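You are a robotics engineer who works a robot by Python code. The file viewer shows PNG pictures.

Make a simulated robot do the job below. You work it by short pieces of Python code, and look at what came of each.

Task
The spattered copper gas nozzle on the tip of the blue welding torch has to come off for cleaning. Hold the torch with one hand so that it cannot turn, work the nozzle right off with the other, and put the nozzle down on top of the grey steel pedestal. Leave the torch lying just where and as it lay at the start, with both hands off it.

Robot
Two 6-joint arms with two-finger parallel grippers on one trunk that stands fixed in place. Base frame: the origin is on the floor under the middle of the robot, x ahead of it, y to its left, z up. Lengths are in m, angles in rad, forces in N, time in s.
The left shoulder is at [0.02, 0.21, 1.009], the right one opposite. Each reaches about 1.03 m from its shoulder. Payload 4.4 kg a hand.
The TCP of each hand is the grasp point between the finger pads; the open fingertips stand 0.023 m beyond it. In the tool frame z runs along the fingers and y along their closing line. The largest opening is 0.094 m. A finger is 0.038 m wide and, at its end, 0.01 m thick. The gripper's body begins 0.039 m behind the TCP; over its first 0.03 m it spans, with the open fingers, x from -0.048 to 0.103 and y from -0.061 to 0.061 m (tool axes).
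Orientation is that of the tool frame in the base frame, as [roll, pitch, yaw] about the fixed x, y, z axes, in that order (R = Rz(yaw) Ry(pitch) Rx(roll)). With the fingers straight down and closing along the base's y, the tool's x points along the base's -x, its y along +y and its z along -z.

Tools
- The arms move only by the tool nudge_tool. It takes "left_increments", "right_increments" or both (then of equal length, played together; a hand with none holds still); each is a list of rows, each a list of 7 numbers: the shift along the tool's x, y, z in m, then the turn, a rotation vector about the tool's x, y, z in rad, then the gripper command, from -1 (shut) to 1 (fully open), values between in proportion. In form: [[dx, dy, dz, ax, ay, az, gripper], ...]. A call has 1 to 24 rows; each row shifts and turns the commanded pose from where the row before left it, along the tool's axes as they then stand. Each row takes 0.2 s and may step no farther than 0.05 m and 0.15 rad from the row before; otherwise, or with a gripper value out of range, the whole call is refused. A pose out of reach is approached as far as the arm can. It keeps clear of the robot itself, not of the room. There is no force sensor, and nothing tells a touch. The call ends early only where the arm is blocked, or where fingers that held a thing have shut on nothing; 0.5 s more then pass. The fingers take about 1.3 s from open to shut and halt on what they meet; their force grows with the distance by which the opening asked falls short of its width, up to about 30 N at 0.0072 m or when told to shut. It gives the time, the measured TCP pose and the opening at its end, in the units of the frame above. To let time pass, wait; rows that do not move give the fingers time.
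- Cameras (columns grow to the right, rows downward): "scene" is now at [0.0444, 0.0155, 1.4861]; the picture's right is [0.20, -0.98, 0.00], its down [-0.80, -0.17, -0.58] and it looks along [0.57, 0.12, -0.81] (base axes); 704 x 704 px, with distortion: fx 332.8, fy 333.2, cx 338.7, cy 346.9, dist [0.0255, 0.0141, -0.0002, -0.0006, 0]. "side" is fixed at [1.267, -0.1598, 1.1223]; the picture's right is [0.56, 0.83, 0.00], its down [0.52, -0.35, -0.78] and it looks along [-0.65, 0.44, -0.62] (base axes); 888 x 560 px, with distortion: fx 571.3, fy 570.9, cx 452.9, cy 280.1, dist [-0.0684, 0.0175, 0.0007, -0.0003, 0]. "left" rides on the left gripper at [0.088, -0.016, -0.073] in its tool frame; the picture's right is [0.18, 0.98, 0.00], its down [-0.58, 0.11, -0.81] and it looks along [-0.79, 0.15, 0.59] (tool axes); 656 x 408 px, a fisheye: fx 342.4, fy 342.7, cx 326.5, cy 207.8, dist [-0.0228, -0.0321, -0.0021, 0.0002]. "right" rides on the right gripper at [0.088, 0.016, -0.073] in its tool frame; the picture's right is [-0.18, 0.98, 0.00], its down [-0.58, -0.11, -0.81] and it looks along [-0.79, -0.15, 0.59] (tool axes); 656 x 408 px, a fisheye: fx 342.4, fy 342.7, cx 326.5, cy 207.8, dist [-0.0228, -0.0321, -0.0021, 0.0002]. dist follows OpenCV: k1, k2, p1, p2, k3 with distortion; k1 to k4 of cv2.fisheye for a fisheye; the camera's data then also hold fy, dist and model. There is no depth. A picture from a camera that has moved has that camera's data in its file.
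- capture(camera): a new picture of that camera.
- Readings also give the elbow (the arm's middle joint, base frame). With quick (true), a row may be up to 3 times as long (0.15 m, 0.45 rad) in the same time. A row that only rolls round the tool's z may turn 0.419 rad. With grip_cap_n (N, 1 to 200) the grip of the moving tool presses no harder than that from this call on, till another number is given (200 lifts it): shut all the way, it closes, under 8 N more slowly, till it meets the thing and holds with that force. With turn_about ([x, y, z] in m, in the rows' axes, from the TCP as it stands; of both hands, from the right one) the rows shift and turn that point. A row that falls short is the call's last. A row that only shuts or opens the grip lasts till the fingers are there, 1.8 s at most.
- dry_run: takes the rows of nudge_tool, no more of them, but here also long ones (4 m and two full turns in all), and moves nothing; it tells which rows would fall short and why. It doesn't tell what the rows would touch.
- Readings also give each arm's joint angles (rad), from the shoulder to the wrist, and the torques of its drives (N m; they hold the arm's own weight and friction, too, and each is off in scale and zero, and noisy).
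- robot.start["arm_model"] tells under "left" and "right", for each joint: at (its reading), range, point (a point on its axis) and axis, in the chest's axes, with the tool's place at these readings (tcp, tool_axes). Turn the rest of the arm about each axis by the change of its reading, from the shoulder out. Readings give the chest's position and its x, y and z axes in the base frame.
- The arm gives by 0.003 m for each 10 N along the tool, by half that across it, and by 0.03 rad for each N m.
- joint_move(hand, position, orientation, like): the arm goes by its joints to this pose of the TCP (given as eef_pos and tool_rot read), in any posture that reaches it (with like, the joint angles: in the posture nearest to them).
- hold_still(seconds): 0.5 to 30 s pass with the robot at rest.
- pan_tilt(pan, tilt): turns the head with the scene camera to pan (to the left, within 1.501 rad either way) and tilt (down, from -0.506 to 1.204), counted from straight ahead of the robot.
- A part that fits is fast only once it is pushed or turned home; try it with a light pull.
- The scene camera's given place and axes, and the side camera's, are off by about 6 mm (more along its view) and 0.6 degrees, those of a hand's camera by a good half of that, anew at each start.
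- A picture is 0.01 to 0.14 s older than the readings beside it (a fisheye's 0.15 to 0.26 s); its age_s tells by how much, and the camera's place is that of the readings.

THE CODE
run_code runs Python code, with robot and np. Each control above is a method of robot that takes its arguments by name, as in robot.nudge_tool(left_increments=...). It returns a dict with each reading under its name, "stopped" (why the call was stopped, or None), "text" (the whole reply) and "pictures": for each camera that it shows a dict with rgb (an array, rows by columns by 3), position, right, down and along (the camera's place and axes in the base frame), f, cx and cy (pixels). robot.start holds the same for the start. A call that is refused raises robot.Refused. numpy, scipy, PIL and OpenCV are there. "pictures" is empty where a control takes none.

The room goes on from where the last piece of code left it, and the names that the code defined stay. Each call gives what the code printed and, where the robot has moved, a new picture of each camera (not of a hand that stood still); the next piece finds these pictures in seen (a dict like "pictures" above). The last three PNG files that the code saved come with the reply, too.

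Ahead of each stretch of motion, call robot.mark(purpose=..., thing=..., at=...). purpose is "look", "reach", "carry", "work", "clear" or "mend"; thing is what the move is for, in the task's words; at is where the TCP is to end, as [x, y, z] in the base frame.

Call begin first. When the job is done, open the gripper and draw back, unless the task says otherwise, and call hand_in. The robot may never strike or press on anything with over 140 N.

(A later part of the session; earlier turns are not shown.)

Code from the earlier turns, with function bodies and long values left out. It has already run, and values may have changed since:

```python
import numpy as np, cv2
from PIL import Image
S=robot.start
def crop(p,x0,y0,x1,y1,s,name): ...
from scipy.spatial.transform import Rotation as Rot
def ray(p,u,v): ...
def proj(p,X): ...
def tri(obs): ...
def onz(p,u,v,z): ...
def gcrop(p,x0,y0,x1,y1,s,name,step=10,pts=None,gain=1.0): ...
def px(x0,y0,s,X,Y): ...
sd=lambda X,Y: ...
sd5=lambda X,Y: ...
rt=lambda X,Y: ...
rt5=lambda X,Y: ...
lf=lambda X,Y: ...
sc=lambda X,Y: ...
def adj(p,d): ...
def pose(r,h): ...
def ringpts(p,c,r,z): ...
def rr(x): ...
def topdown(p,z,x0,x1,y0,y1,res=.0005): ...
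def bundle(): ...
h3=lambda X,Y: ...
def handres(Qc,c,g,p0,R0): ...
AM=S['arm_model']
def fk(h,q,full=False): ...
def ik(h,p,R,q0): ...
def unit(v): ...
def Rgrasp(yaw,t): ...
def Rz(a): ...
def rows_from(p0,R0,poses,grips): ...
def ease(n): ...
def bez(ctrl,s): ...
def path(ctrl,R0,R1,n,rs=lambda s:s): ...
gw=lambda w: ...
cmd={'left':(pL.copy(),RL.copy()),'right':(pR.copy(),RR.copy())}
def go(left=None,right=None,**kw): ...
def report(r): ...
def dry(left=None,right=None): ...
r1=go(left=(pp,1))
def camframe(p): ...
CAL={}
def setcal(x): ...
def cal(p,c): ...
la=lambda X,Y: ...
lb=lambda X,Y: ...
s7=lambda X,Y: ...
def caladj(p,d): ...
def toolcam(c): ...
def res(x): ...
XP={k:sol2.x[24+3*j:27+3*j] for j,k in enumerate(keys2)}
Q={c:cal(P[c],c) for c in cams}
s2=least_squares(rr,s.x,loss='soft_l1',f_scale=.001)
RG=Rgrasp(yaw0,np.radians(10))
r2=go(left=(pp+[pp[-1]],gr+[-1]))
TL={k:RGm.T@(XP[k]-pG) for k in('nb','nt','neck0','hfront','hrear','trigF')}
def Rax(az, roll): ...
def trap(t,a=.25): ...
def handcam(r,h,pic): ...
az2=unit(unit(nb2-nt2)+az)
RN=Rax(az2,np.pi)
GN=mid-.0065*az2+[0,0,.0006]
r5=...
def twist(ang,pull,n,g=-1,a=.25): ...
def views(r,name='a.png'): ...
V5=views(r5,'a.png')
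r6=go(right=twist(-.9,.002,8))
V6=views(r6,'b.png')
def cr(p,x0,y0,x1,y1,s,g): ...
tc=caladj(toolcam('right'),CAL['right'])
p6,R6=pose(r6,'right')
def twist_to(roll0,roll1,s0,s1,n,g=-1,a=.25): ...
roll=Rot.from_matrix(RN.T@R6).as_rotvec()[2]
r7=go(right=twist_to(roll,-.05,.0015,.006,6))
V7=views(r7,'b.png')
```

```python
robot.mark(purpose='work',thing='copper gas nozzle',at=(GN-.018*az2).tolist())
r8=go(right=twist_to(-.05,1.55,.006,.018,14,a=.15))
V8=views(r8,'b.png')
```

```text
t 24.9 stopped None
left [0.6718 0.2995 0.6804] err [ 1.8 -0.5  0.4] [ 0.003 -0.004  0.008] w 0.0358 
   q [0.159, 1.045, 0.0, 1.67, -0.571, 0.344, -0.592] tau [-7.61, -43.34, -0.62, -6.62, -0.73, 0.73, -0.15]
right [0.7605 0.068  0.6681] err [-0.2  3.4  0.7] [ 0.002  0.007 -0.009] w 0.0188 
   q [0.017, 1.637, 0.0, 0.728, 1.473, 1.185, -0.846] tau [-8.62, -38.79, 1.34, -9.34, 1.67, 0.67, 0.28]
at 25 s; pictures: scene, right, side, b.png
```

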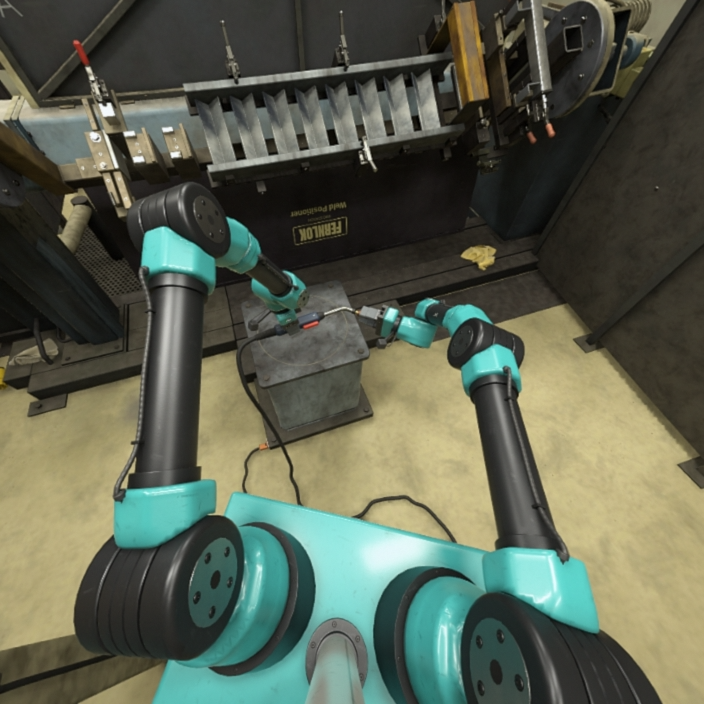

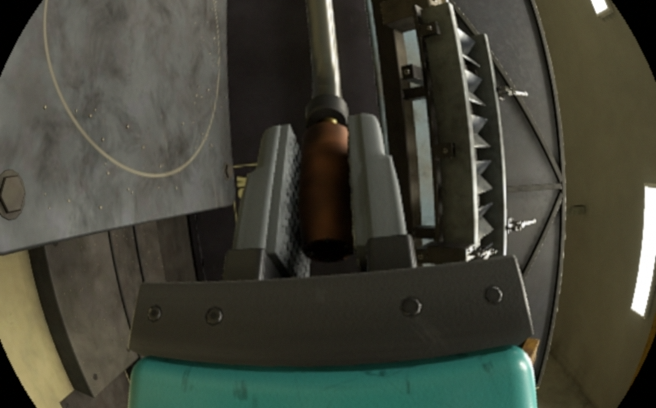

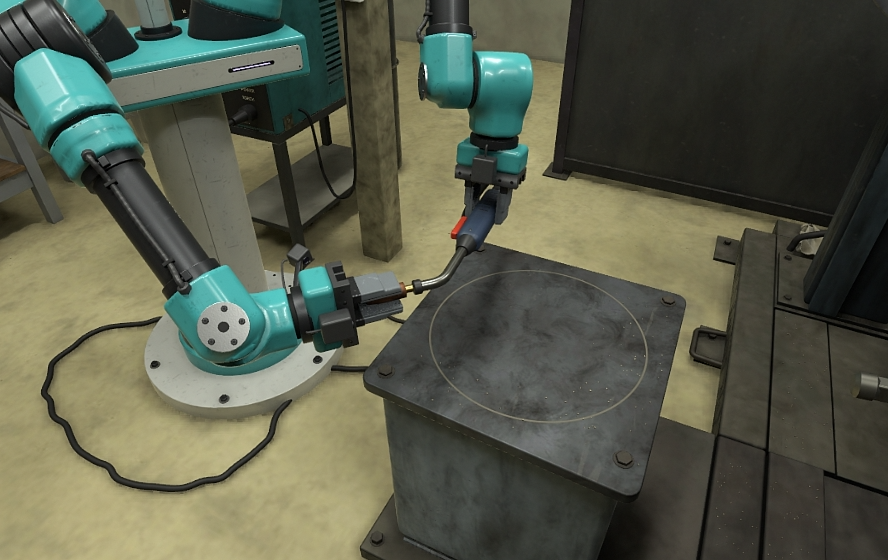

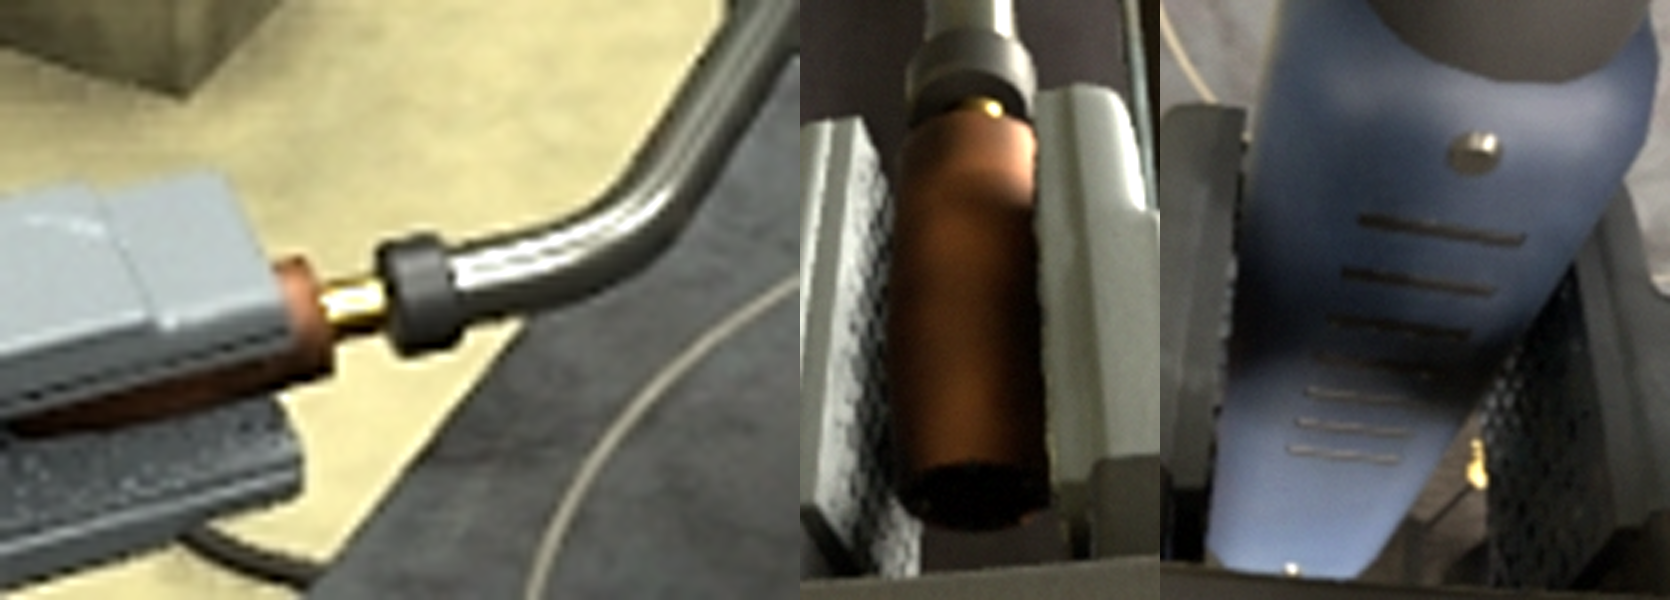

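```python
robot.mark(purpose='work',thing='copper gas nozzle',at=(GN-.030*az2).tolist())
r9=go(right=twist_to(1.55,3.2,.018,.030,14,a=.15))
V9=views(r9,'b.png')
```

```text
t 28.0 stopped None
left [0.6699 0.3009 0.679 ] err [-0.1  0.9 -1. ] [ 0.003 -0.001  0.002] w 0.0358 
   q [0.162, 1.044, 0.0, 1.674, -0.581, 0.34, -0.579] tau [-12.97, -41.54, -0.45, -6.33, -0.8, 0.05, -0.33]
right [0.7585 0.0512 0.6673] err [ 0.4 -1.7 -0.1] [-0.005 -0.002  0.003] w 0.0188 
   q [0.037, 1.618, 0.0, 0.761, 1.473, 1.189, 0.794] tau [-15.88, -35.34, 0.67, -6.42, 1.5, 0.83, 0.28]
at 28 s; pictures: scene, right, side, b.png
```

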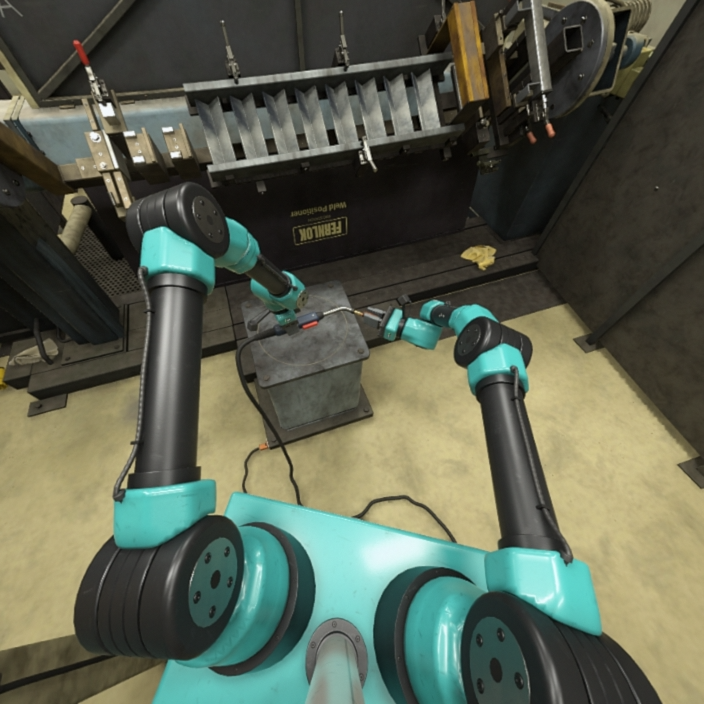

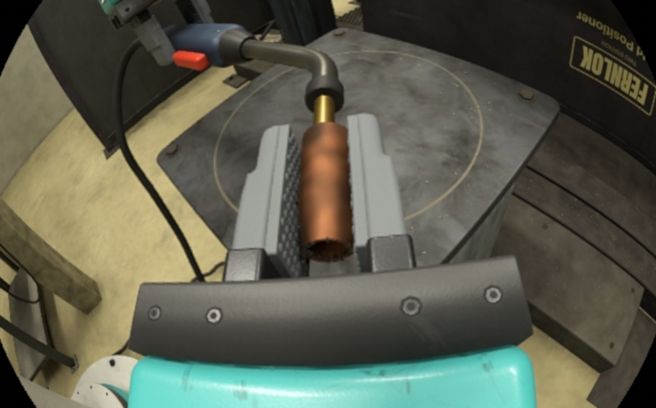

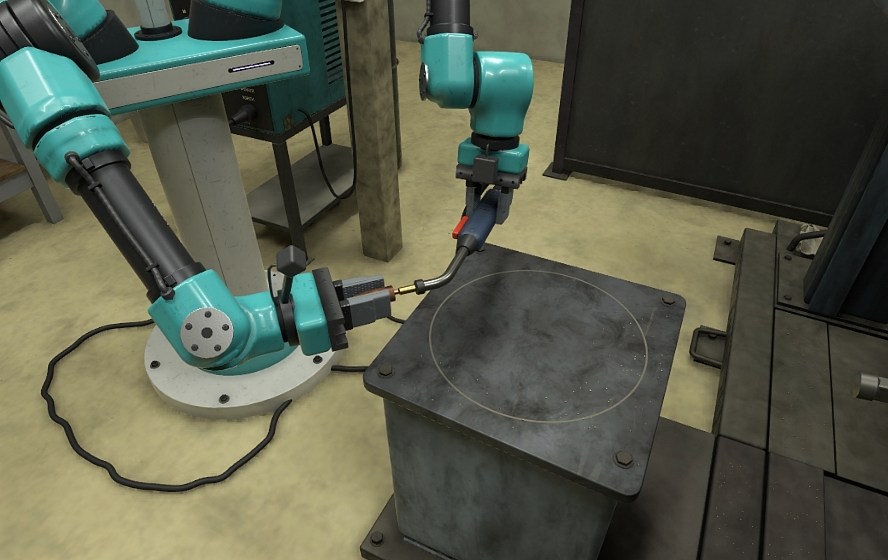

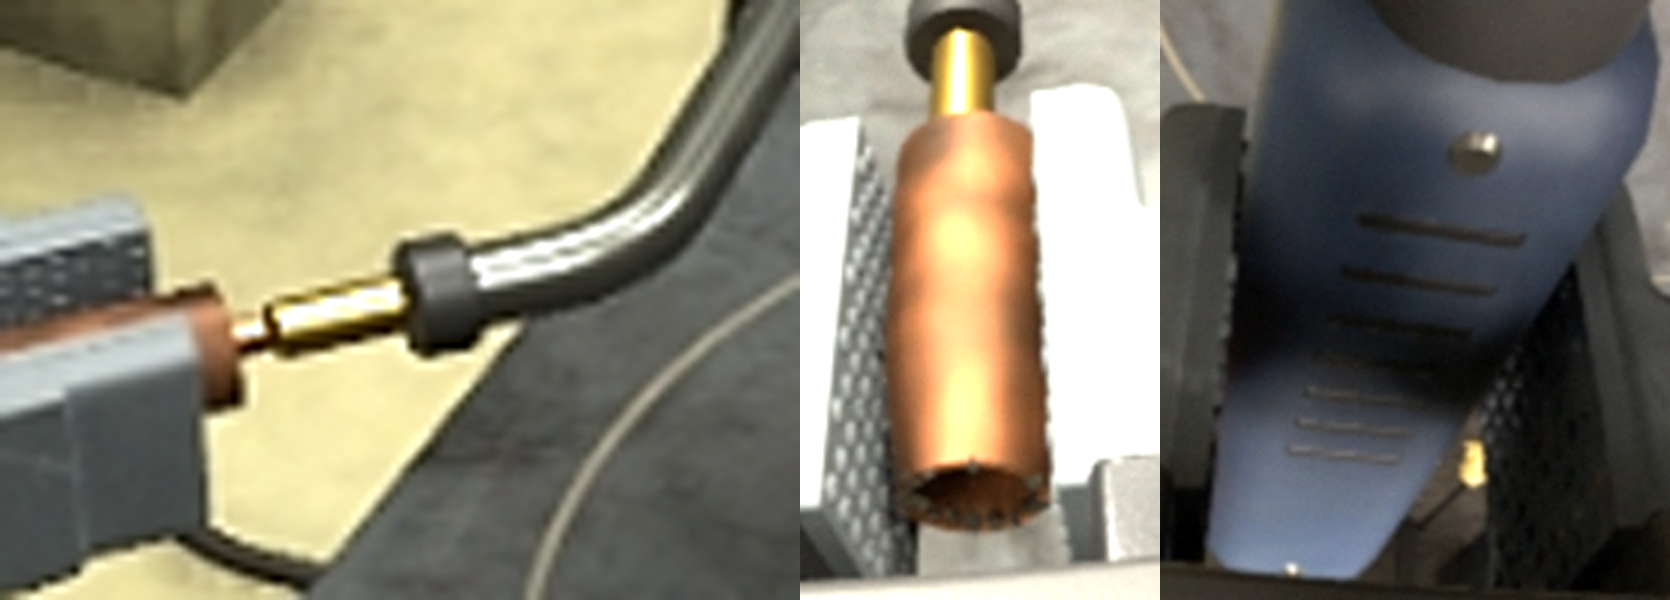

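```python
def axes_world(h,q):
    m=AM[h];R=np.eye(3);out=[]
    for i in range(7):
        a=np.array(m['axis'][i]);out.append(R@a)
        if np.linalg.norm(a)>.5:R=R@Rot.from_rotvec(unit(a)*(q[i]-m['at'][i])).as_matrix()
    return out
def along(h,q,pic,uv):
    c=fk(h,q,True)[2][5];a=axes_world(h,q)[5];ts=np.linspace(-.15,.15,301)
    e=np.linalg.norm(proj(pic,c+ts[:,None]*a)-uv,axis=1);return ts[e.argmin()].round(3),e.min().round(1),a.round(2)
print('left disc',along('left',r1['left_joint angles'],Q['side'],(508,176)))
print('right disc side',along('right',r9['right_joint angles'],Q['side'],(206,333)))
print('right disc scene',along('right',S['right_joint angles'],Q['scene'],(362,304)))
cenP=s2.x[:2];nrm=unit((XP['B']-XP['A'])[:2]);tan=np.array([-nrm[1],nrm[0]])
for uv in[(400,327),(430,289)]: print('edge',(onz(Q['side'],*uv,.5)[:2]-cenP)@nrm)
def Rdown(yaw): return Rgrasp(yaw,0)
for a,b in[(-.145,-.057),(-.14,-.10),(-.15,-.10),(-.135,-.11),(-.145,-.12)]:
    X=np.r_[cenP+a*nrm+b*tan,.532]
    for yw in(20,60):
        q_,e=ik('right',X,Rdown(np.radians(yw)),[0,1.7,0,.4,0,1,.5]);print(a,b,X.round(3),yw,q_.round(2),round(e,4),axes_world('right',q_)[5].round(2))
print(axes_world('left',r2['left_joint angles'])[5],fk('left',r2['left_joint angles'],True)[2][5])
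# nozzle in hand
p9,R9=pose(r9,'right');qr=handcam(r9,'right',V9['right'])
circ=lambda z,r:np.array([[r*np.cos(a),r*np.sin(a),z] for a in np.linspace(0,2*np.pi,16,endpoint=False)])
mp=p9+np.vstack([circ(.032,.0095),circ(-.0195,.0075)])@R9.T
gcrop(qr,280,105,380,275,6,'a.png',10,pts=proj(qr,mp))
gcrop(cal(V9['side'],'side'),340,265,430,330,12,'b.png',10,pts=proj(Q['side'],mp),gain=1.3)
```

```text
left disc (np.float64(-0.111), np.float64(1.1), array([ 0.06,  1.  , -0.07]))
right disc side (np.float64(0.108), np.float64(1.9), array([ 0.72, -0.17,  0.67]))
right disc scene (np.float64(0.112), np.float64(0.9), array([-0.82,  0.57, -0.  ]))
edge -0.20340973870378357
edge -0.204961862827484
-0.145 -0.057 [0.702 0.188 0.532] 20 [-0.47  1.92  0.    0.45 -0.38  0.97  0.37] 0.0 [-0.66  0.75 -0.  ]
-0.145 -0.057 [0.702 0.188 0.532] 60 [-0.47  1.92  0.    0.45 -0.38  0.97 -0.33] 0.0 [-0.66  0.75 -0.  ]
-0.14 -0.1 [0.729 0.153 0.532] 20 [-0.41  1.98  0.    0.27 -0.37  1.06  0.27] 0.0023 [-0.58  0.81 -0.  ]
-0.14 -0.1 [0.729 0.153 0.532] 60 [-0.41  1.98  0.    0.27 -0.37  1.06 -0.43] 0.0023 [-0.58  0.81 -0.  ]
-0.15 -0.1 [0.72  0.148 0.532] 20 [-0.41  1.87  0.    0.53 -0.4   0.92  0.34] 0.0 [-0.63  0.77 -0.  ]
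-0.15 -0.1 [0.72  0.148 0.532] 60 [-0.41  1.87  0.    0.53 -0.4   0.92 -0.36] 0.0 [-0.63  0.77 -0.  ]
-0.135 -0.11 [0.738 0.147 0.532] 20 [-0.4   1.98  0.    0.27 -0.37  1.06  0.26] 0.0069 [-0.57  0.82 -0.  ]
-0.135 -0.11 [0.738 0.147 0.532] 60 [-0.4   1.98  0.    0.27 -0.37  1.06 -0.44] 0.0069 [-0.57  0.82 -0.  ]
-0.145 -0.12 [0.735 0.134 0.532] 20 [-0.39  1.94  0.    0.35 -0.38  1.02  0.27] 0.0 [-0.58  0.82 -0.  ]
-0.145 -0.12 [0.735 0.134 0.532] 60 [-0.39  1.94  0.    0.35 -0.38  1.02 -0.43] 0.0 [-0.58  0.82 -0.  ]
[-0.05440163  0.99392494 -0.095157  ] [0.79067216 0.3595988  0.70345781]
at 28 s; pictures: a.png, b.png
```

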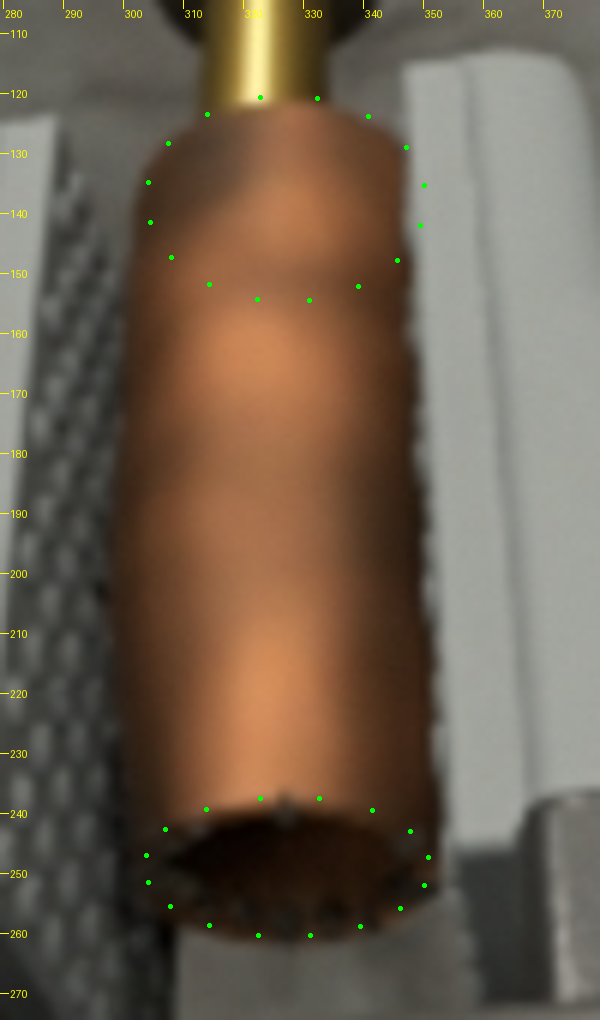

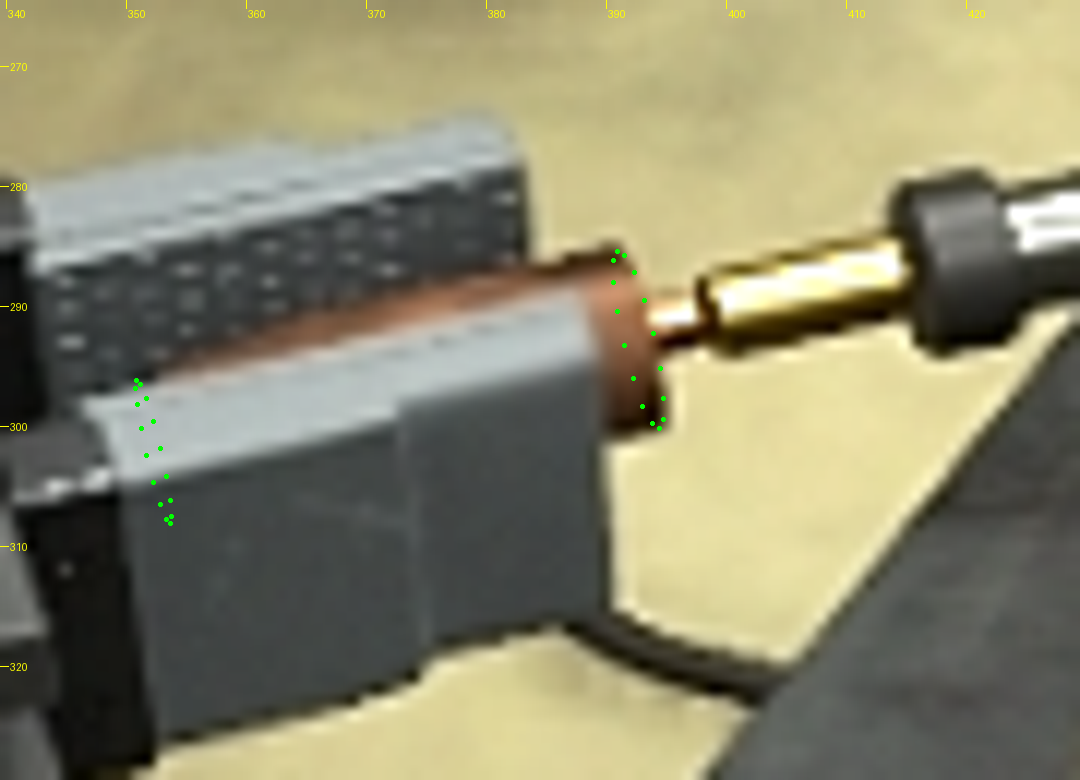

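```python
NP=np.r_[cenP-.148*nrm-.10*tan,.532];RNP=Rdown(np.radians(-30))
HOV=np.array([.805,.350,.655])
n=24;t=np.arange(1,n+1)/n
pr0,Rr0=cmd['right'];pl0,Rl0=cmd['left']
sm=lambda x:(lambda u:u*u*(3-2*u))(np.clip(x,0,1))
out=pr0-.05*az2;above=NP+[0,0,.018]
wr=Rot.from_matrix(Rr0.T@RNP).as_rotvec();wl=Rot.from_matrix(Rl0.T@RG).as_rotvec()
PR=[];PL=[]
for i in range(1,n+1):
    a=sm(i/6);b=float(trap(np.clip((i-5)/19,0,1),.22));c=sm((i-6)/18);l=sm((i-5)/14)
    PR.append((pr0+(out-pr0)*a+bez([out,out+[-.02,.04,-.01],above+[0,0,.05],above],c)-out,Rr0@Rot.from_rotvec(wr*b).as_matrix()))
    PL.append((bez([pl0,(pl0+HOV)/2+[0,-.005,.012],HOV],l),Rl0@Rot.from_rotvec(wl*l).as_matrix()))
def seg(a,b,r,k=8): return [np.r_[a+(b-a)*u,r] for u in np.linspace(0,1,k)]
def body(h,q):
    p,R,pts=fk(h,q,True);ax=axes_world(h,q);c=pts[5];a=ax[5]*(-1 if h=='left' else 1);f=unit(pts[4]-c)
    B=seg(c+.075*a,c+.06*a+.1*f,.047)+seg(c,c+.35*f,.05)+seg(c,p-.07*R[:,2],.055)+seg(p-.05*R[:,2]-.04*R[:,1],p-.05*R[:,2]+.04*R[:,1],.035)+seg(p,p+.015*R[:,2],.022,2)+[np.r_[p+R@[.09,0,-.075],.02]]
    return np.array(B)
def torch(p,R):
    w_=lambda k:p+R@TL[k];tip=w_('nt')+.007*unit(w_('nt')-w_('nb'));bend=w_('nb')-.035*unit(w_('nt')-w_('nb'))
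    return np.array(seg(w_('hrear'),w_('neck0'),.025)+seg(w_('neck0'),bend,.008)+seg(bend,tip,.005))
def dist(A,B): return (np.linalg.norm(A[:,None,:3]-B[None,:,:3],axis=2)-A[:,None,3]-B[None,:,3]).min()
ql=r9['left_joint angles'];qr_=r9['right_joint angles']
for (a,Ra),(b,Rb) in zip(PL+[PL[-1]],PR+[(NP,RNP)]):
    ql,e1=ik('left',a,Ra,ql);qr_,e2=ik('right',b,Rb,qr_);BR=body('right',qr_)
    print(b.round(3),qr_.round(2),round(e1+e2,4),'arms',dist(body('left',ql),BR).round(3),'torch',dist(torch(a,Ra),BR).round(3),'z',(BR[:,2]-BR[:,3]).min().round(3))
dry(left=(PL,-1),right=(PR,-1))
dry(left=(PL,-1),right=(PR[:-1]+[(NP-[0,0,.002],RNP)],-1))
```

```text
[0.757 0.049 0.667] [0.04 1.62 0.   0.77 1.47 1.2  0.79] 0.0 arms 0.2 torch -0.024 z 0.611
[0.755 0.04  0.667] [0.05 1.61 0.   0.78 1.46 1.2  0.78] 0.0 arms 0.207 torch -0.023 z 0.611
[0.753 0.029 0.667] [0.07 1.59 0.   0.81 1.46 1.21 0.77] 0.0 arms 0.217 torch -0.017 z 0.611
[0.75  0.017 0.667] [0.08 1.58 0.   0.83 1.45 1.22 0.76] 0.0 arms 0.227 torch -0.005 z 0.611
[0.748 0.008 0.667] [0.1  1.57 0.   0.84 1.44 1.23 0.75] 0.0 arms 0.235 torch 0.004 z 0.611
[0.747 0.004 0.667] [0.1  1.57 0.   0.84 1.43 1.23 0.75] 0.0 arms 0.238 torch 0.009 z 0.613
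[0.746 0.005 0.667] [0.09 1.56 0.   0.84 1.39 1.22 0.75] 0.0 arms 0.236 torch 0.016 z 0.615
[0.745 0.008 0.666] [0.08 1.55 0.   0.83 1.32 1.2  0.75] 0.0 arms 0.231 torch 0.028 z 0.617
[0.743 0.014 0.664] [0.05 1.54 0.   0.83 1.23 1.16 0.75] 0.0 arms 0.224 torch 0.046 z 0.621
[0.74  0.022 0.661] [0.02 1.53 0.   0.83 1.12 1.13 0.75] 0.0 arms 0.215 torch 0.069 z 0.625
[0.737 0.033 0.657] [-0.02  1.53  0.    0.82  1.01  1.08  0.76] 0.0 arms 0.206 torch 0.085 z 0.627
[0.734 0.045 0.651] [-0.06  1.53  0.    0.82  0.91  1.04  0.78] 0.0 arms 0.197 torch 0.097 z 0.622
[0.731 0.06  0.643] [-0.1   1.54  0.    0.81  0.79  1.    0.8 ] 0.0 arms 0.182 torch 0.113 z 0.613
[0.729 0.076 0.634] [-0.15  1.56  0.    0.79  0.67  0.96  0.83] 0.0 arms 0.166 torch 0.13 z 0.602
[0.727 0.092 0.624] [-0.19  1.58  0.    0.78  0.55  0.92  0.88] 0.0 arms 0.155 torch 0.147 z 0.591
[0.725 0.107 0.612] [-0.24  1.61  0.    0.75  0.42  0.9   0.93] 0.0 arms 0.134 torch 0.16 z 0.579
[0.724 0.12  0.601] [-0.28  1.64  0.    0.72  0.28  0.88  0.98] 0.0 arms 0.106 torch 0.154 z 0.566
[0.723 0.131 0.589] [-0.32  1.68  0.    0.69  0.14  0.87  1.04] 0.0 arms 0.084 torch 0.145 z 0.554
[0.722 0.139 0.579] [-0.35  1.72  0.    0.67 -0.    0.88  1.09] 0.0 arms 0.069 torch 0.136 z 0.542
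[0.722 0.145 0.569] [-0.38  1.75  0.    0.64 -0.14  0.88  1.14] 0.0 arms 0.063 torch 0.128 z 0.533
[0.722 0.148 0.561] [-0.4   1.78  0.    0.63 -0.26  0.89  1.18] 0.0 arms 0.064 torch 0.124 z 0.524
[0.722 0.149 0.555] [-0.41  1.8   0.    0.61 -0.34  0.9   1.21] 0.0 arms 0.069 torch 0.122 z 0.518
[0.722 0.149 0.551] [-0.42  1.81  0.    0.61 -0.39  0.91  1.22] 0.0 arms 0.073 torch 0.122 z 0.514
[0.722 0.149 0.55 ] [-0.42  1.82  0.    0.6  -0.41  0.91  1.23] 0.0 arms 0.073 torch 0.122 z 0.513
[0.722 0.149 0.532] [-0.41  1.89  0.    0.49 -0.4   0.95  1.2 ] 0.0 arms 0.07 torch 0.121 z 0.495
left max step 0.0156 0.046
right max step 0.0191 0.133
every row is in reach
left max step 0.0156 0.046
right max step 0.0213 0.133
every row is in reach
at 28 s; pictures: scene, side
```

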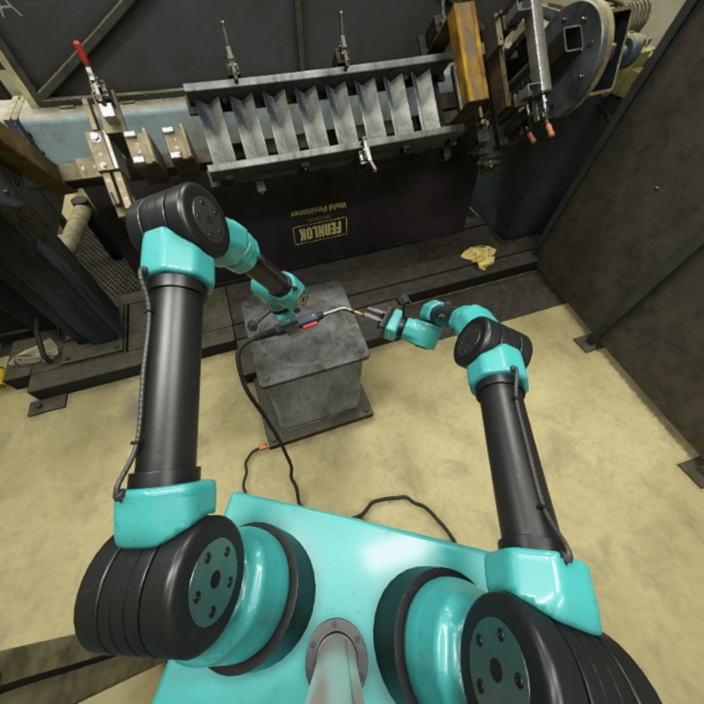

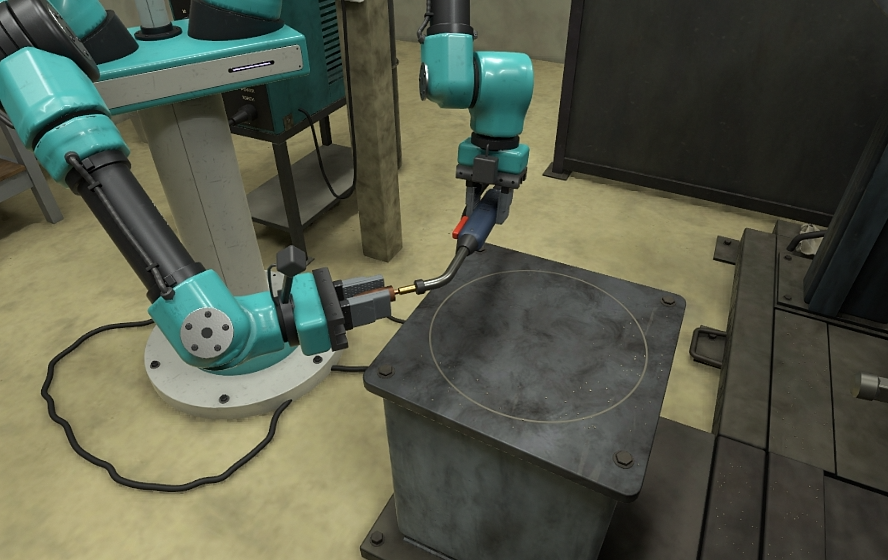

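```python
robot.mark(purpose='work',thing='copper gas nozzle',at=out.tolist())
r10=go(right=(path([pr0,out],Rr0,Rr0,6),-1))
```

```text
t 29.4 stopped None
left [0.6699 0.3009 0.679 ] err [-0.1  0.9 -1. ] [ 0.003 -0.001  0.002] w 0.0358 
   q [0.162, 1.044, 0.0, 1.674, -0.581, 0.34, -0.579] tau [-12.77, -41.3, -0.5, -5.94, -0.85, 0.07, -0.34]
right [0.7472 0.0025 0.6692] err [ 0.2 -1.6  2.1] [-0.003 -0.002  0.001] w 0.0188 
   q [0.101, 1.56, 0.0, 0.857, 1.443, 1.229, 0.747] tau [-15.71, -34.79, 0.24, -6.05, 1.53, 1.21, 0.34]
at 29 s; pictures: scene, right, side
```

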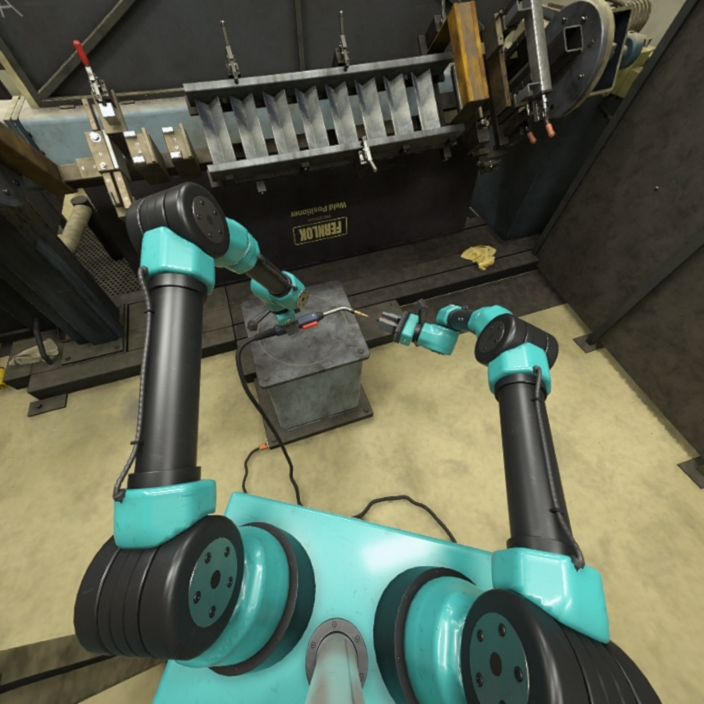

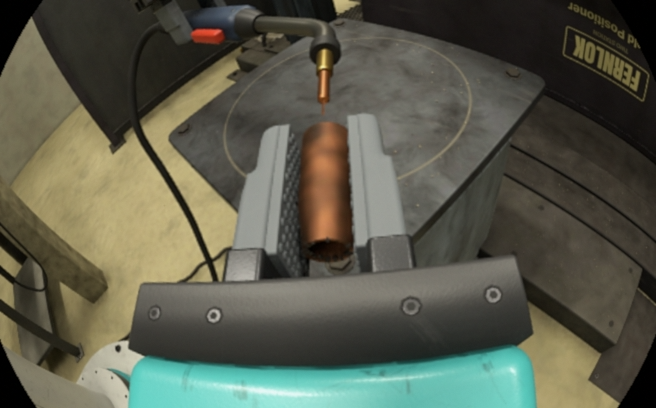

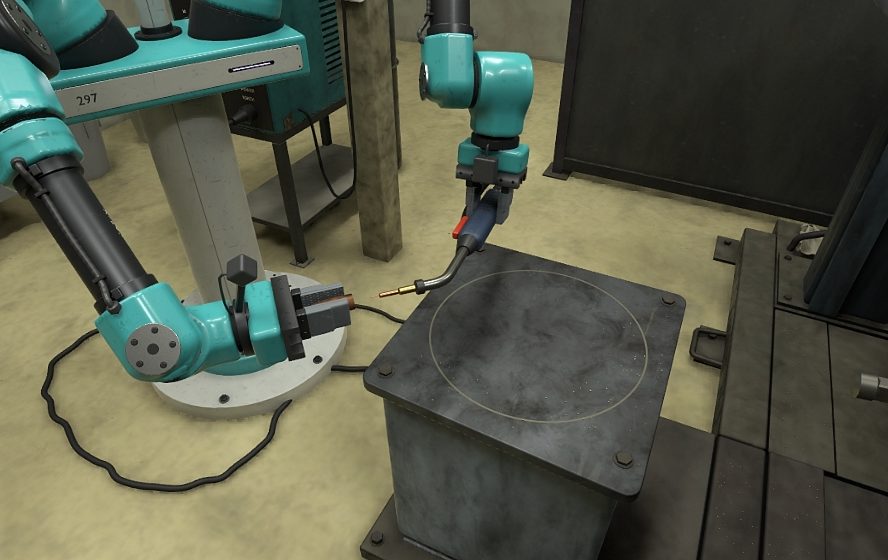

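```python
above=NP+[0,0,.010]
PR=[];PL=[];n=21
for i in range(1,n+1):
    b=float(trap(np.clip(i/20,0,1),.22));c=sm((i-1)/20);l=sm(i/15)
    PR.append((bez([out,out+[-.02,.04,-.01],above+[0,0,.055],above],c),Rr0@Rot.from_rotvec(wr*b).as_matrix()))
    PL.append((bez([pl0,(pl0+HOV)/2+[0,-.005,.012],HOV],l),Rl0@Rot.from_rotvec(wl*l).as_matrix()))
robot.mark(purpose='carry',thing='copper gas nozzle',at=NP.tolist())
r11=go(left=(PL,-1),right=(PR,-1))
V11={c:robot.capture(camera=c)['pictures'][c] for c in('side','right')}
p11,R11=pose(r11,'right');qr=handcam(r11,'right',V11['right'])
ring=np.array([[cenP[0]+s2.x[3]*np.cos(a),cenP[1]+s2.x[3]*np.sin(a),.5] for a in np.linspace(0,2*np.pi,90)])
gcrop(qr,0,0,656,300,2,'a.png',20,pts=proj(qr,np.vstack([ring,XP['A']])),gain=1.4)
mp=p11+circ(.032,.0095)@R11.T;mz=mp.copy();mz[:,2]=.5
gcrop(cal(V11['side'],'side'),360,270,470,390,8,'b.png',10,pts=proj(Q['side'],mp),gain=1.6)
```

```text
t 33.9 stopped None
left [0.8046 0.3507 0.6535] err [-0.4  0.7 -1.5] [-0.003  0.001  0.006] w 0.0358 
   q [0.183, 1.309, 0.0, 0.993, -0.38, 0.668, -0.44] tau [-15.74, -49.03, -0.36, -10.88, -1.56, -0.48, -0.52]
right [0.7214 0.1485 0.542 ] err [-0.4 -0.9  0. ] [0.003 0.    0.005] w 0.0188 
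   q [-0.414, 1.847, 0.0, 0.559, -0.405, 0.923, 1.22] tau [-12.94, -38.16, 0.48, -7.7, -0.3, -0.15, 0.34]
at 34 s; pictures: scene, right, left, side, a.png, b.png
```

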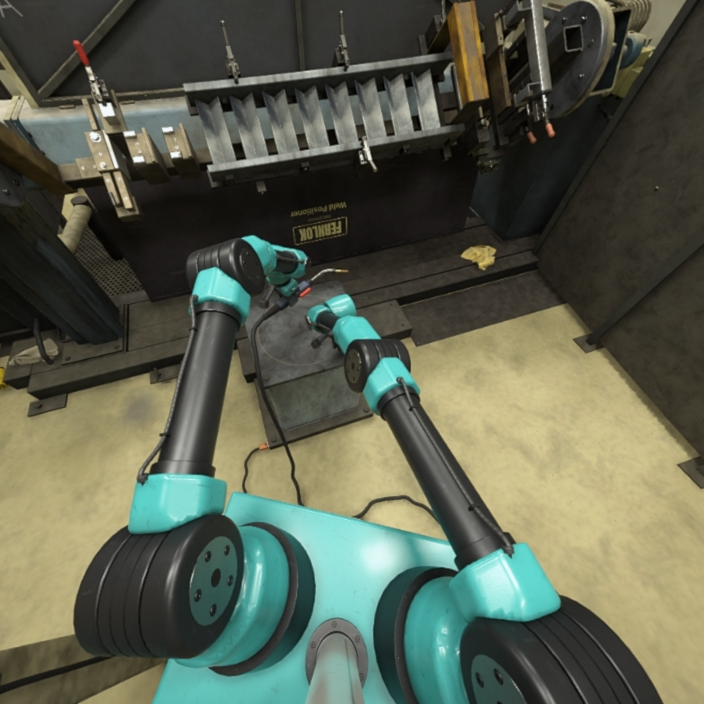

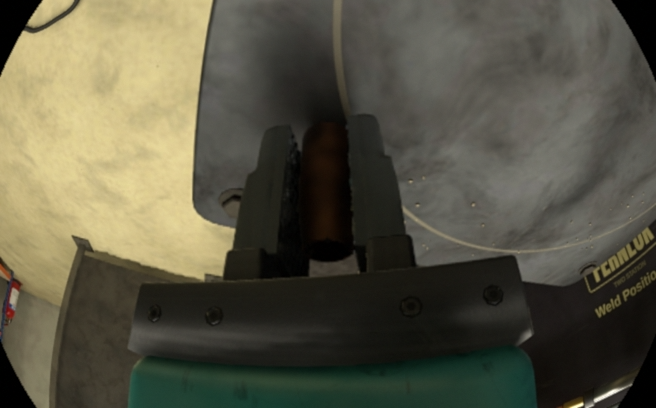

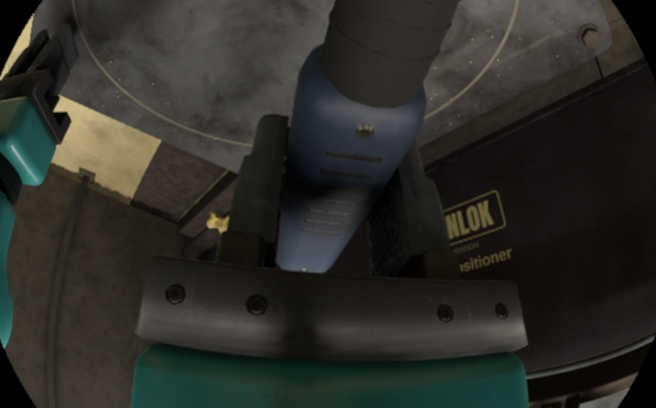

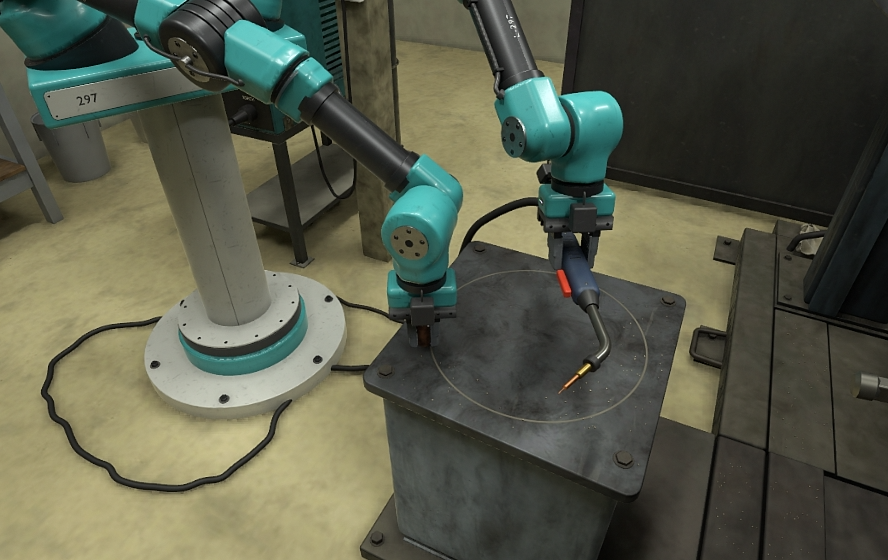

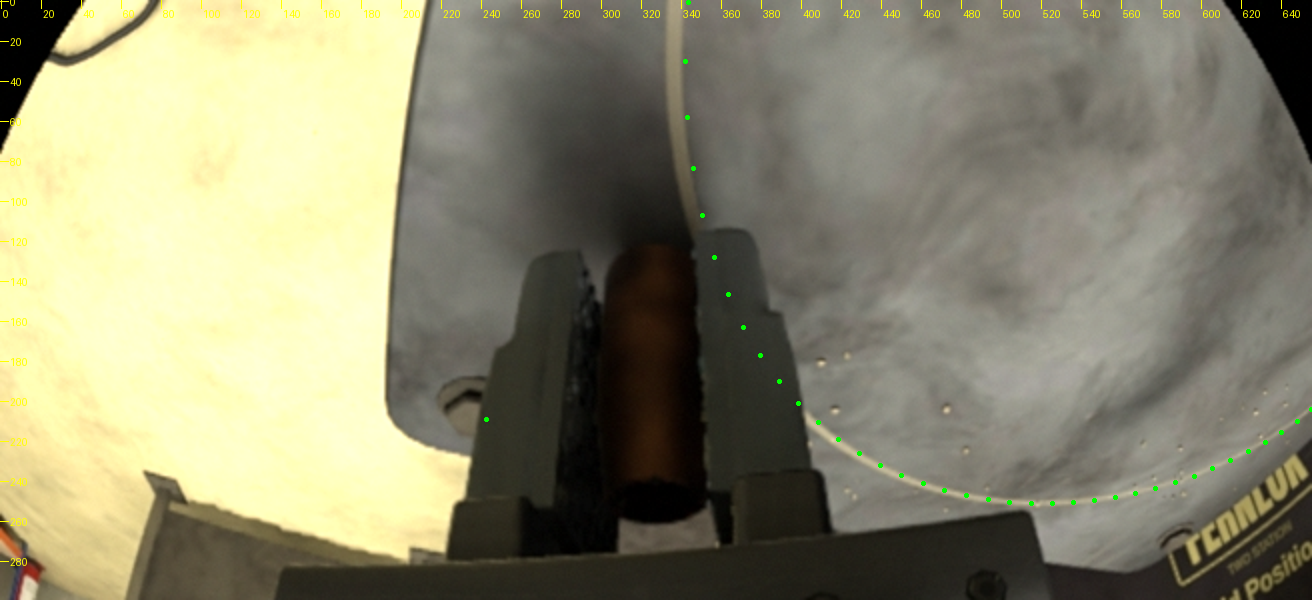

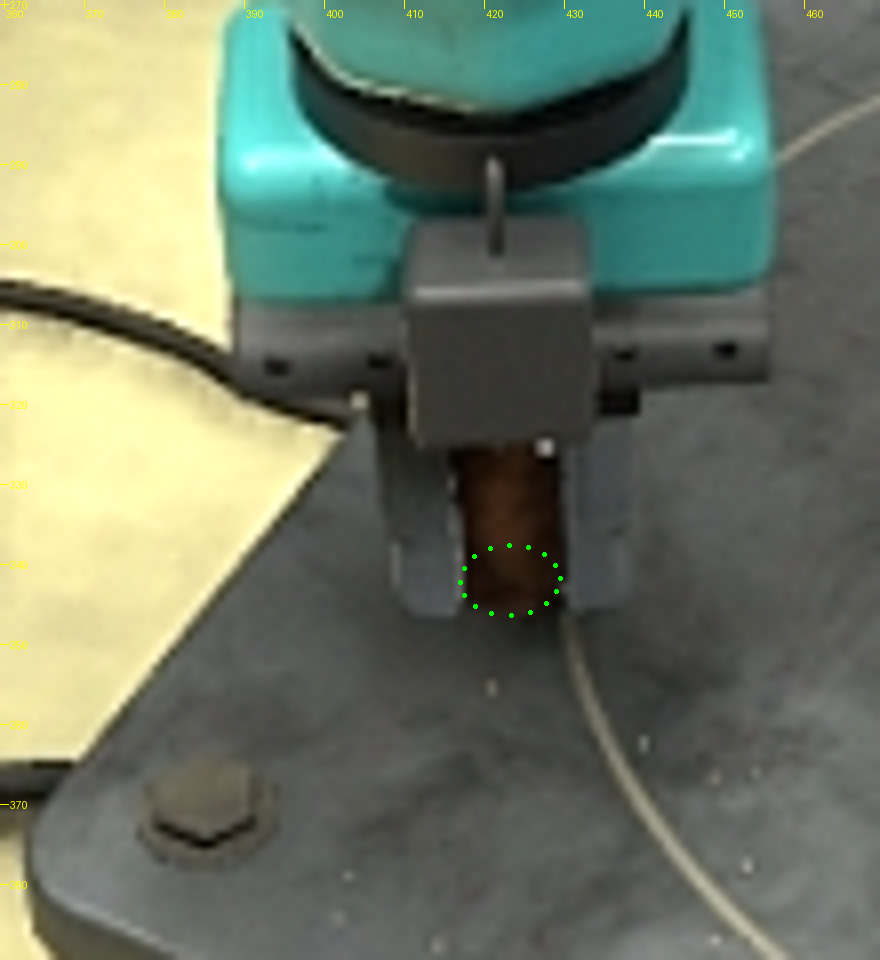

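```python
robot.mark(purpose='carry',thing='copper gas nozzle',at=(NP-[0,0,.001]).tolist())
r12=go(right=(path([above,NP-[0,0,.001]],RNP,RNP,4),-1))
V12={c:robot.capture(camera=c)['pictures'][c] for c in('side','right','left')}
Image.fromarray(np.hstack([cr(V['right'],270,80,390,280,4,2.5) for V in(V11,V12)])).save('a.png')
Image.fromarray(np.hstack([cr(V12['side'],385,305,465,385,9,1.6),cr(V12['left'],0,0,120,120,6,1.6)])).save('b.png')
```

```text
t 35.0 stopped None
left [0.8046 0.3507 0.6535] err [-0.4  0.7 -1.5] [-0.003  0.001  0.006] w 0.0358 
   q [0.183, 1.309, 0.0, 0.993, -0.38, 0.668, -0.44] tau [-15.71, -48.94, -0.21, -11.27, -1.6, -0.46, -0.45]
right [0.7225 0.149  0.5305] err [ 0.7 -0.4 -0.5] [0.001 0.    0.007] w 0.0188 
   q [-0.41, 1.894, 0.0, 0.476, -0.394, 0.955, 1.199] tau [-14.07, -38.23, 0.48, -8.82, -0.4, -0.14, 0.15]
at 35 s; pictures: scene, right, side, a.png, b.png
```

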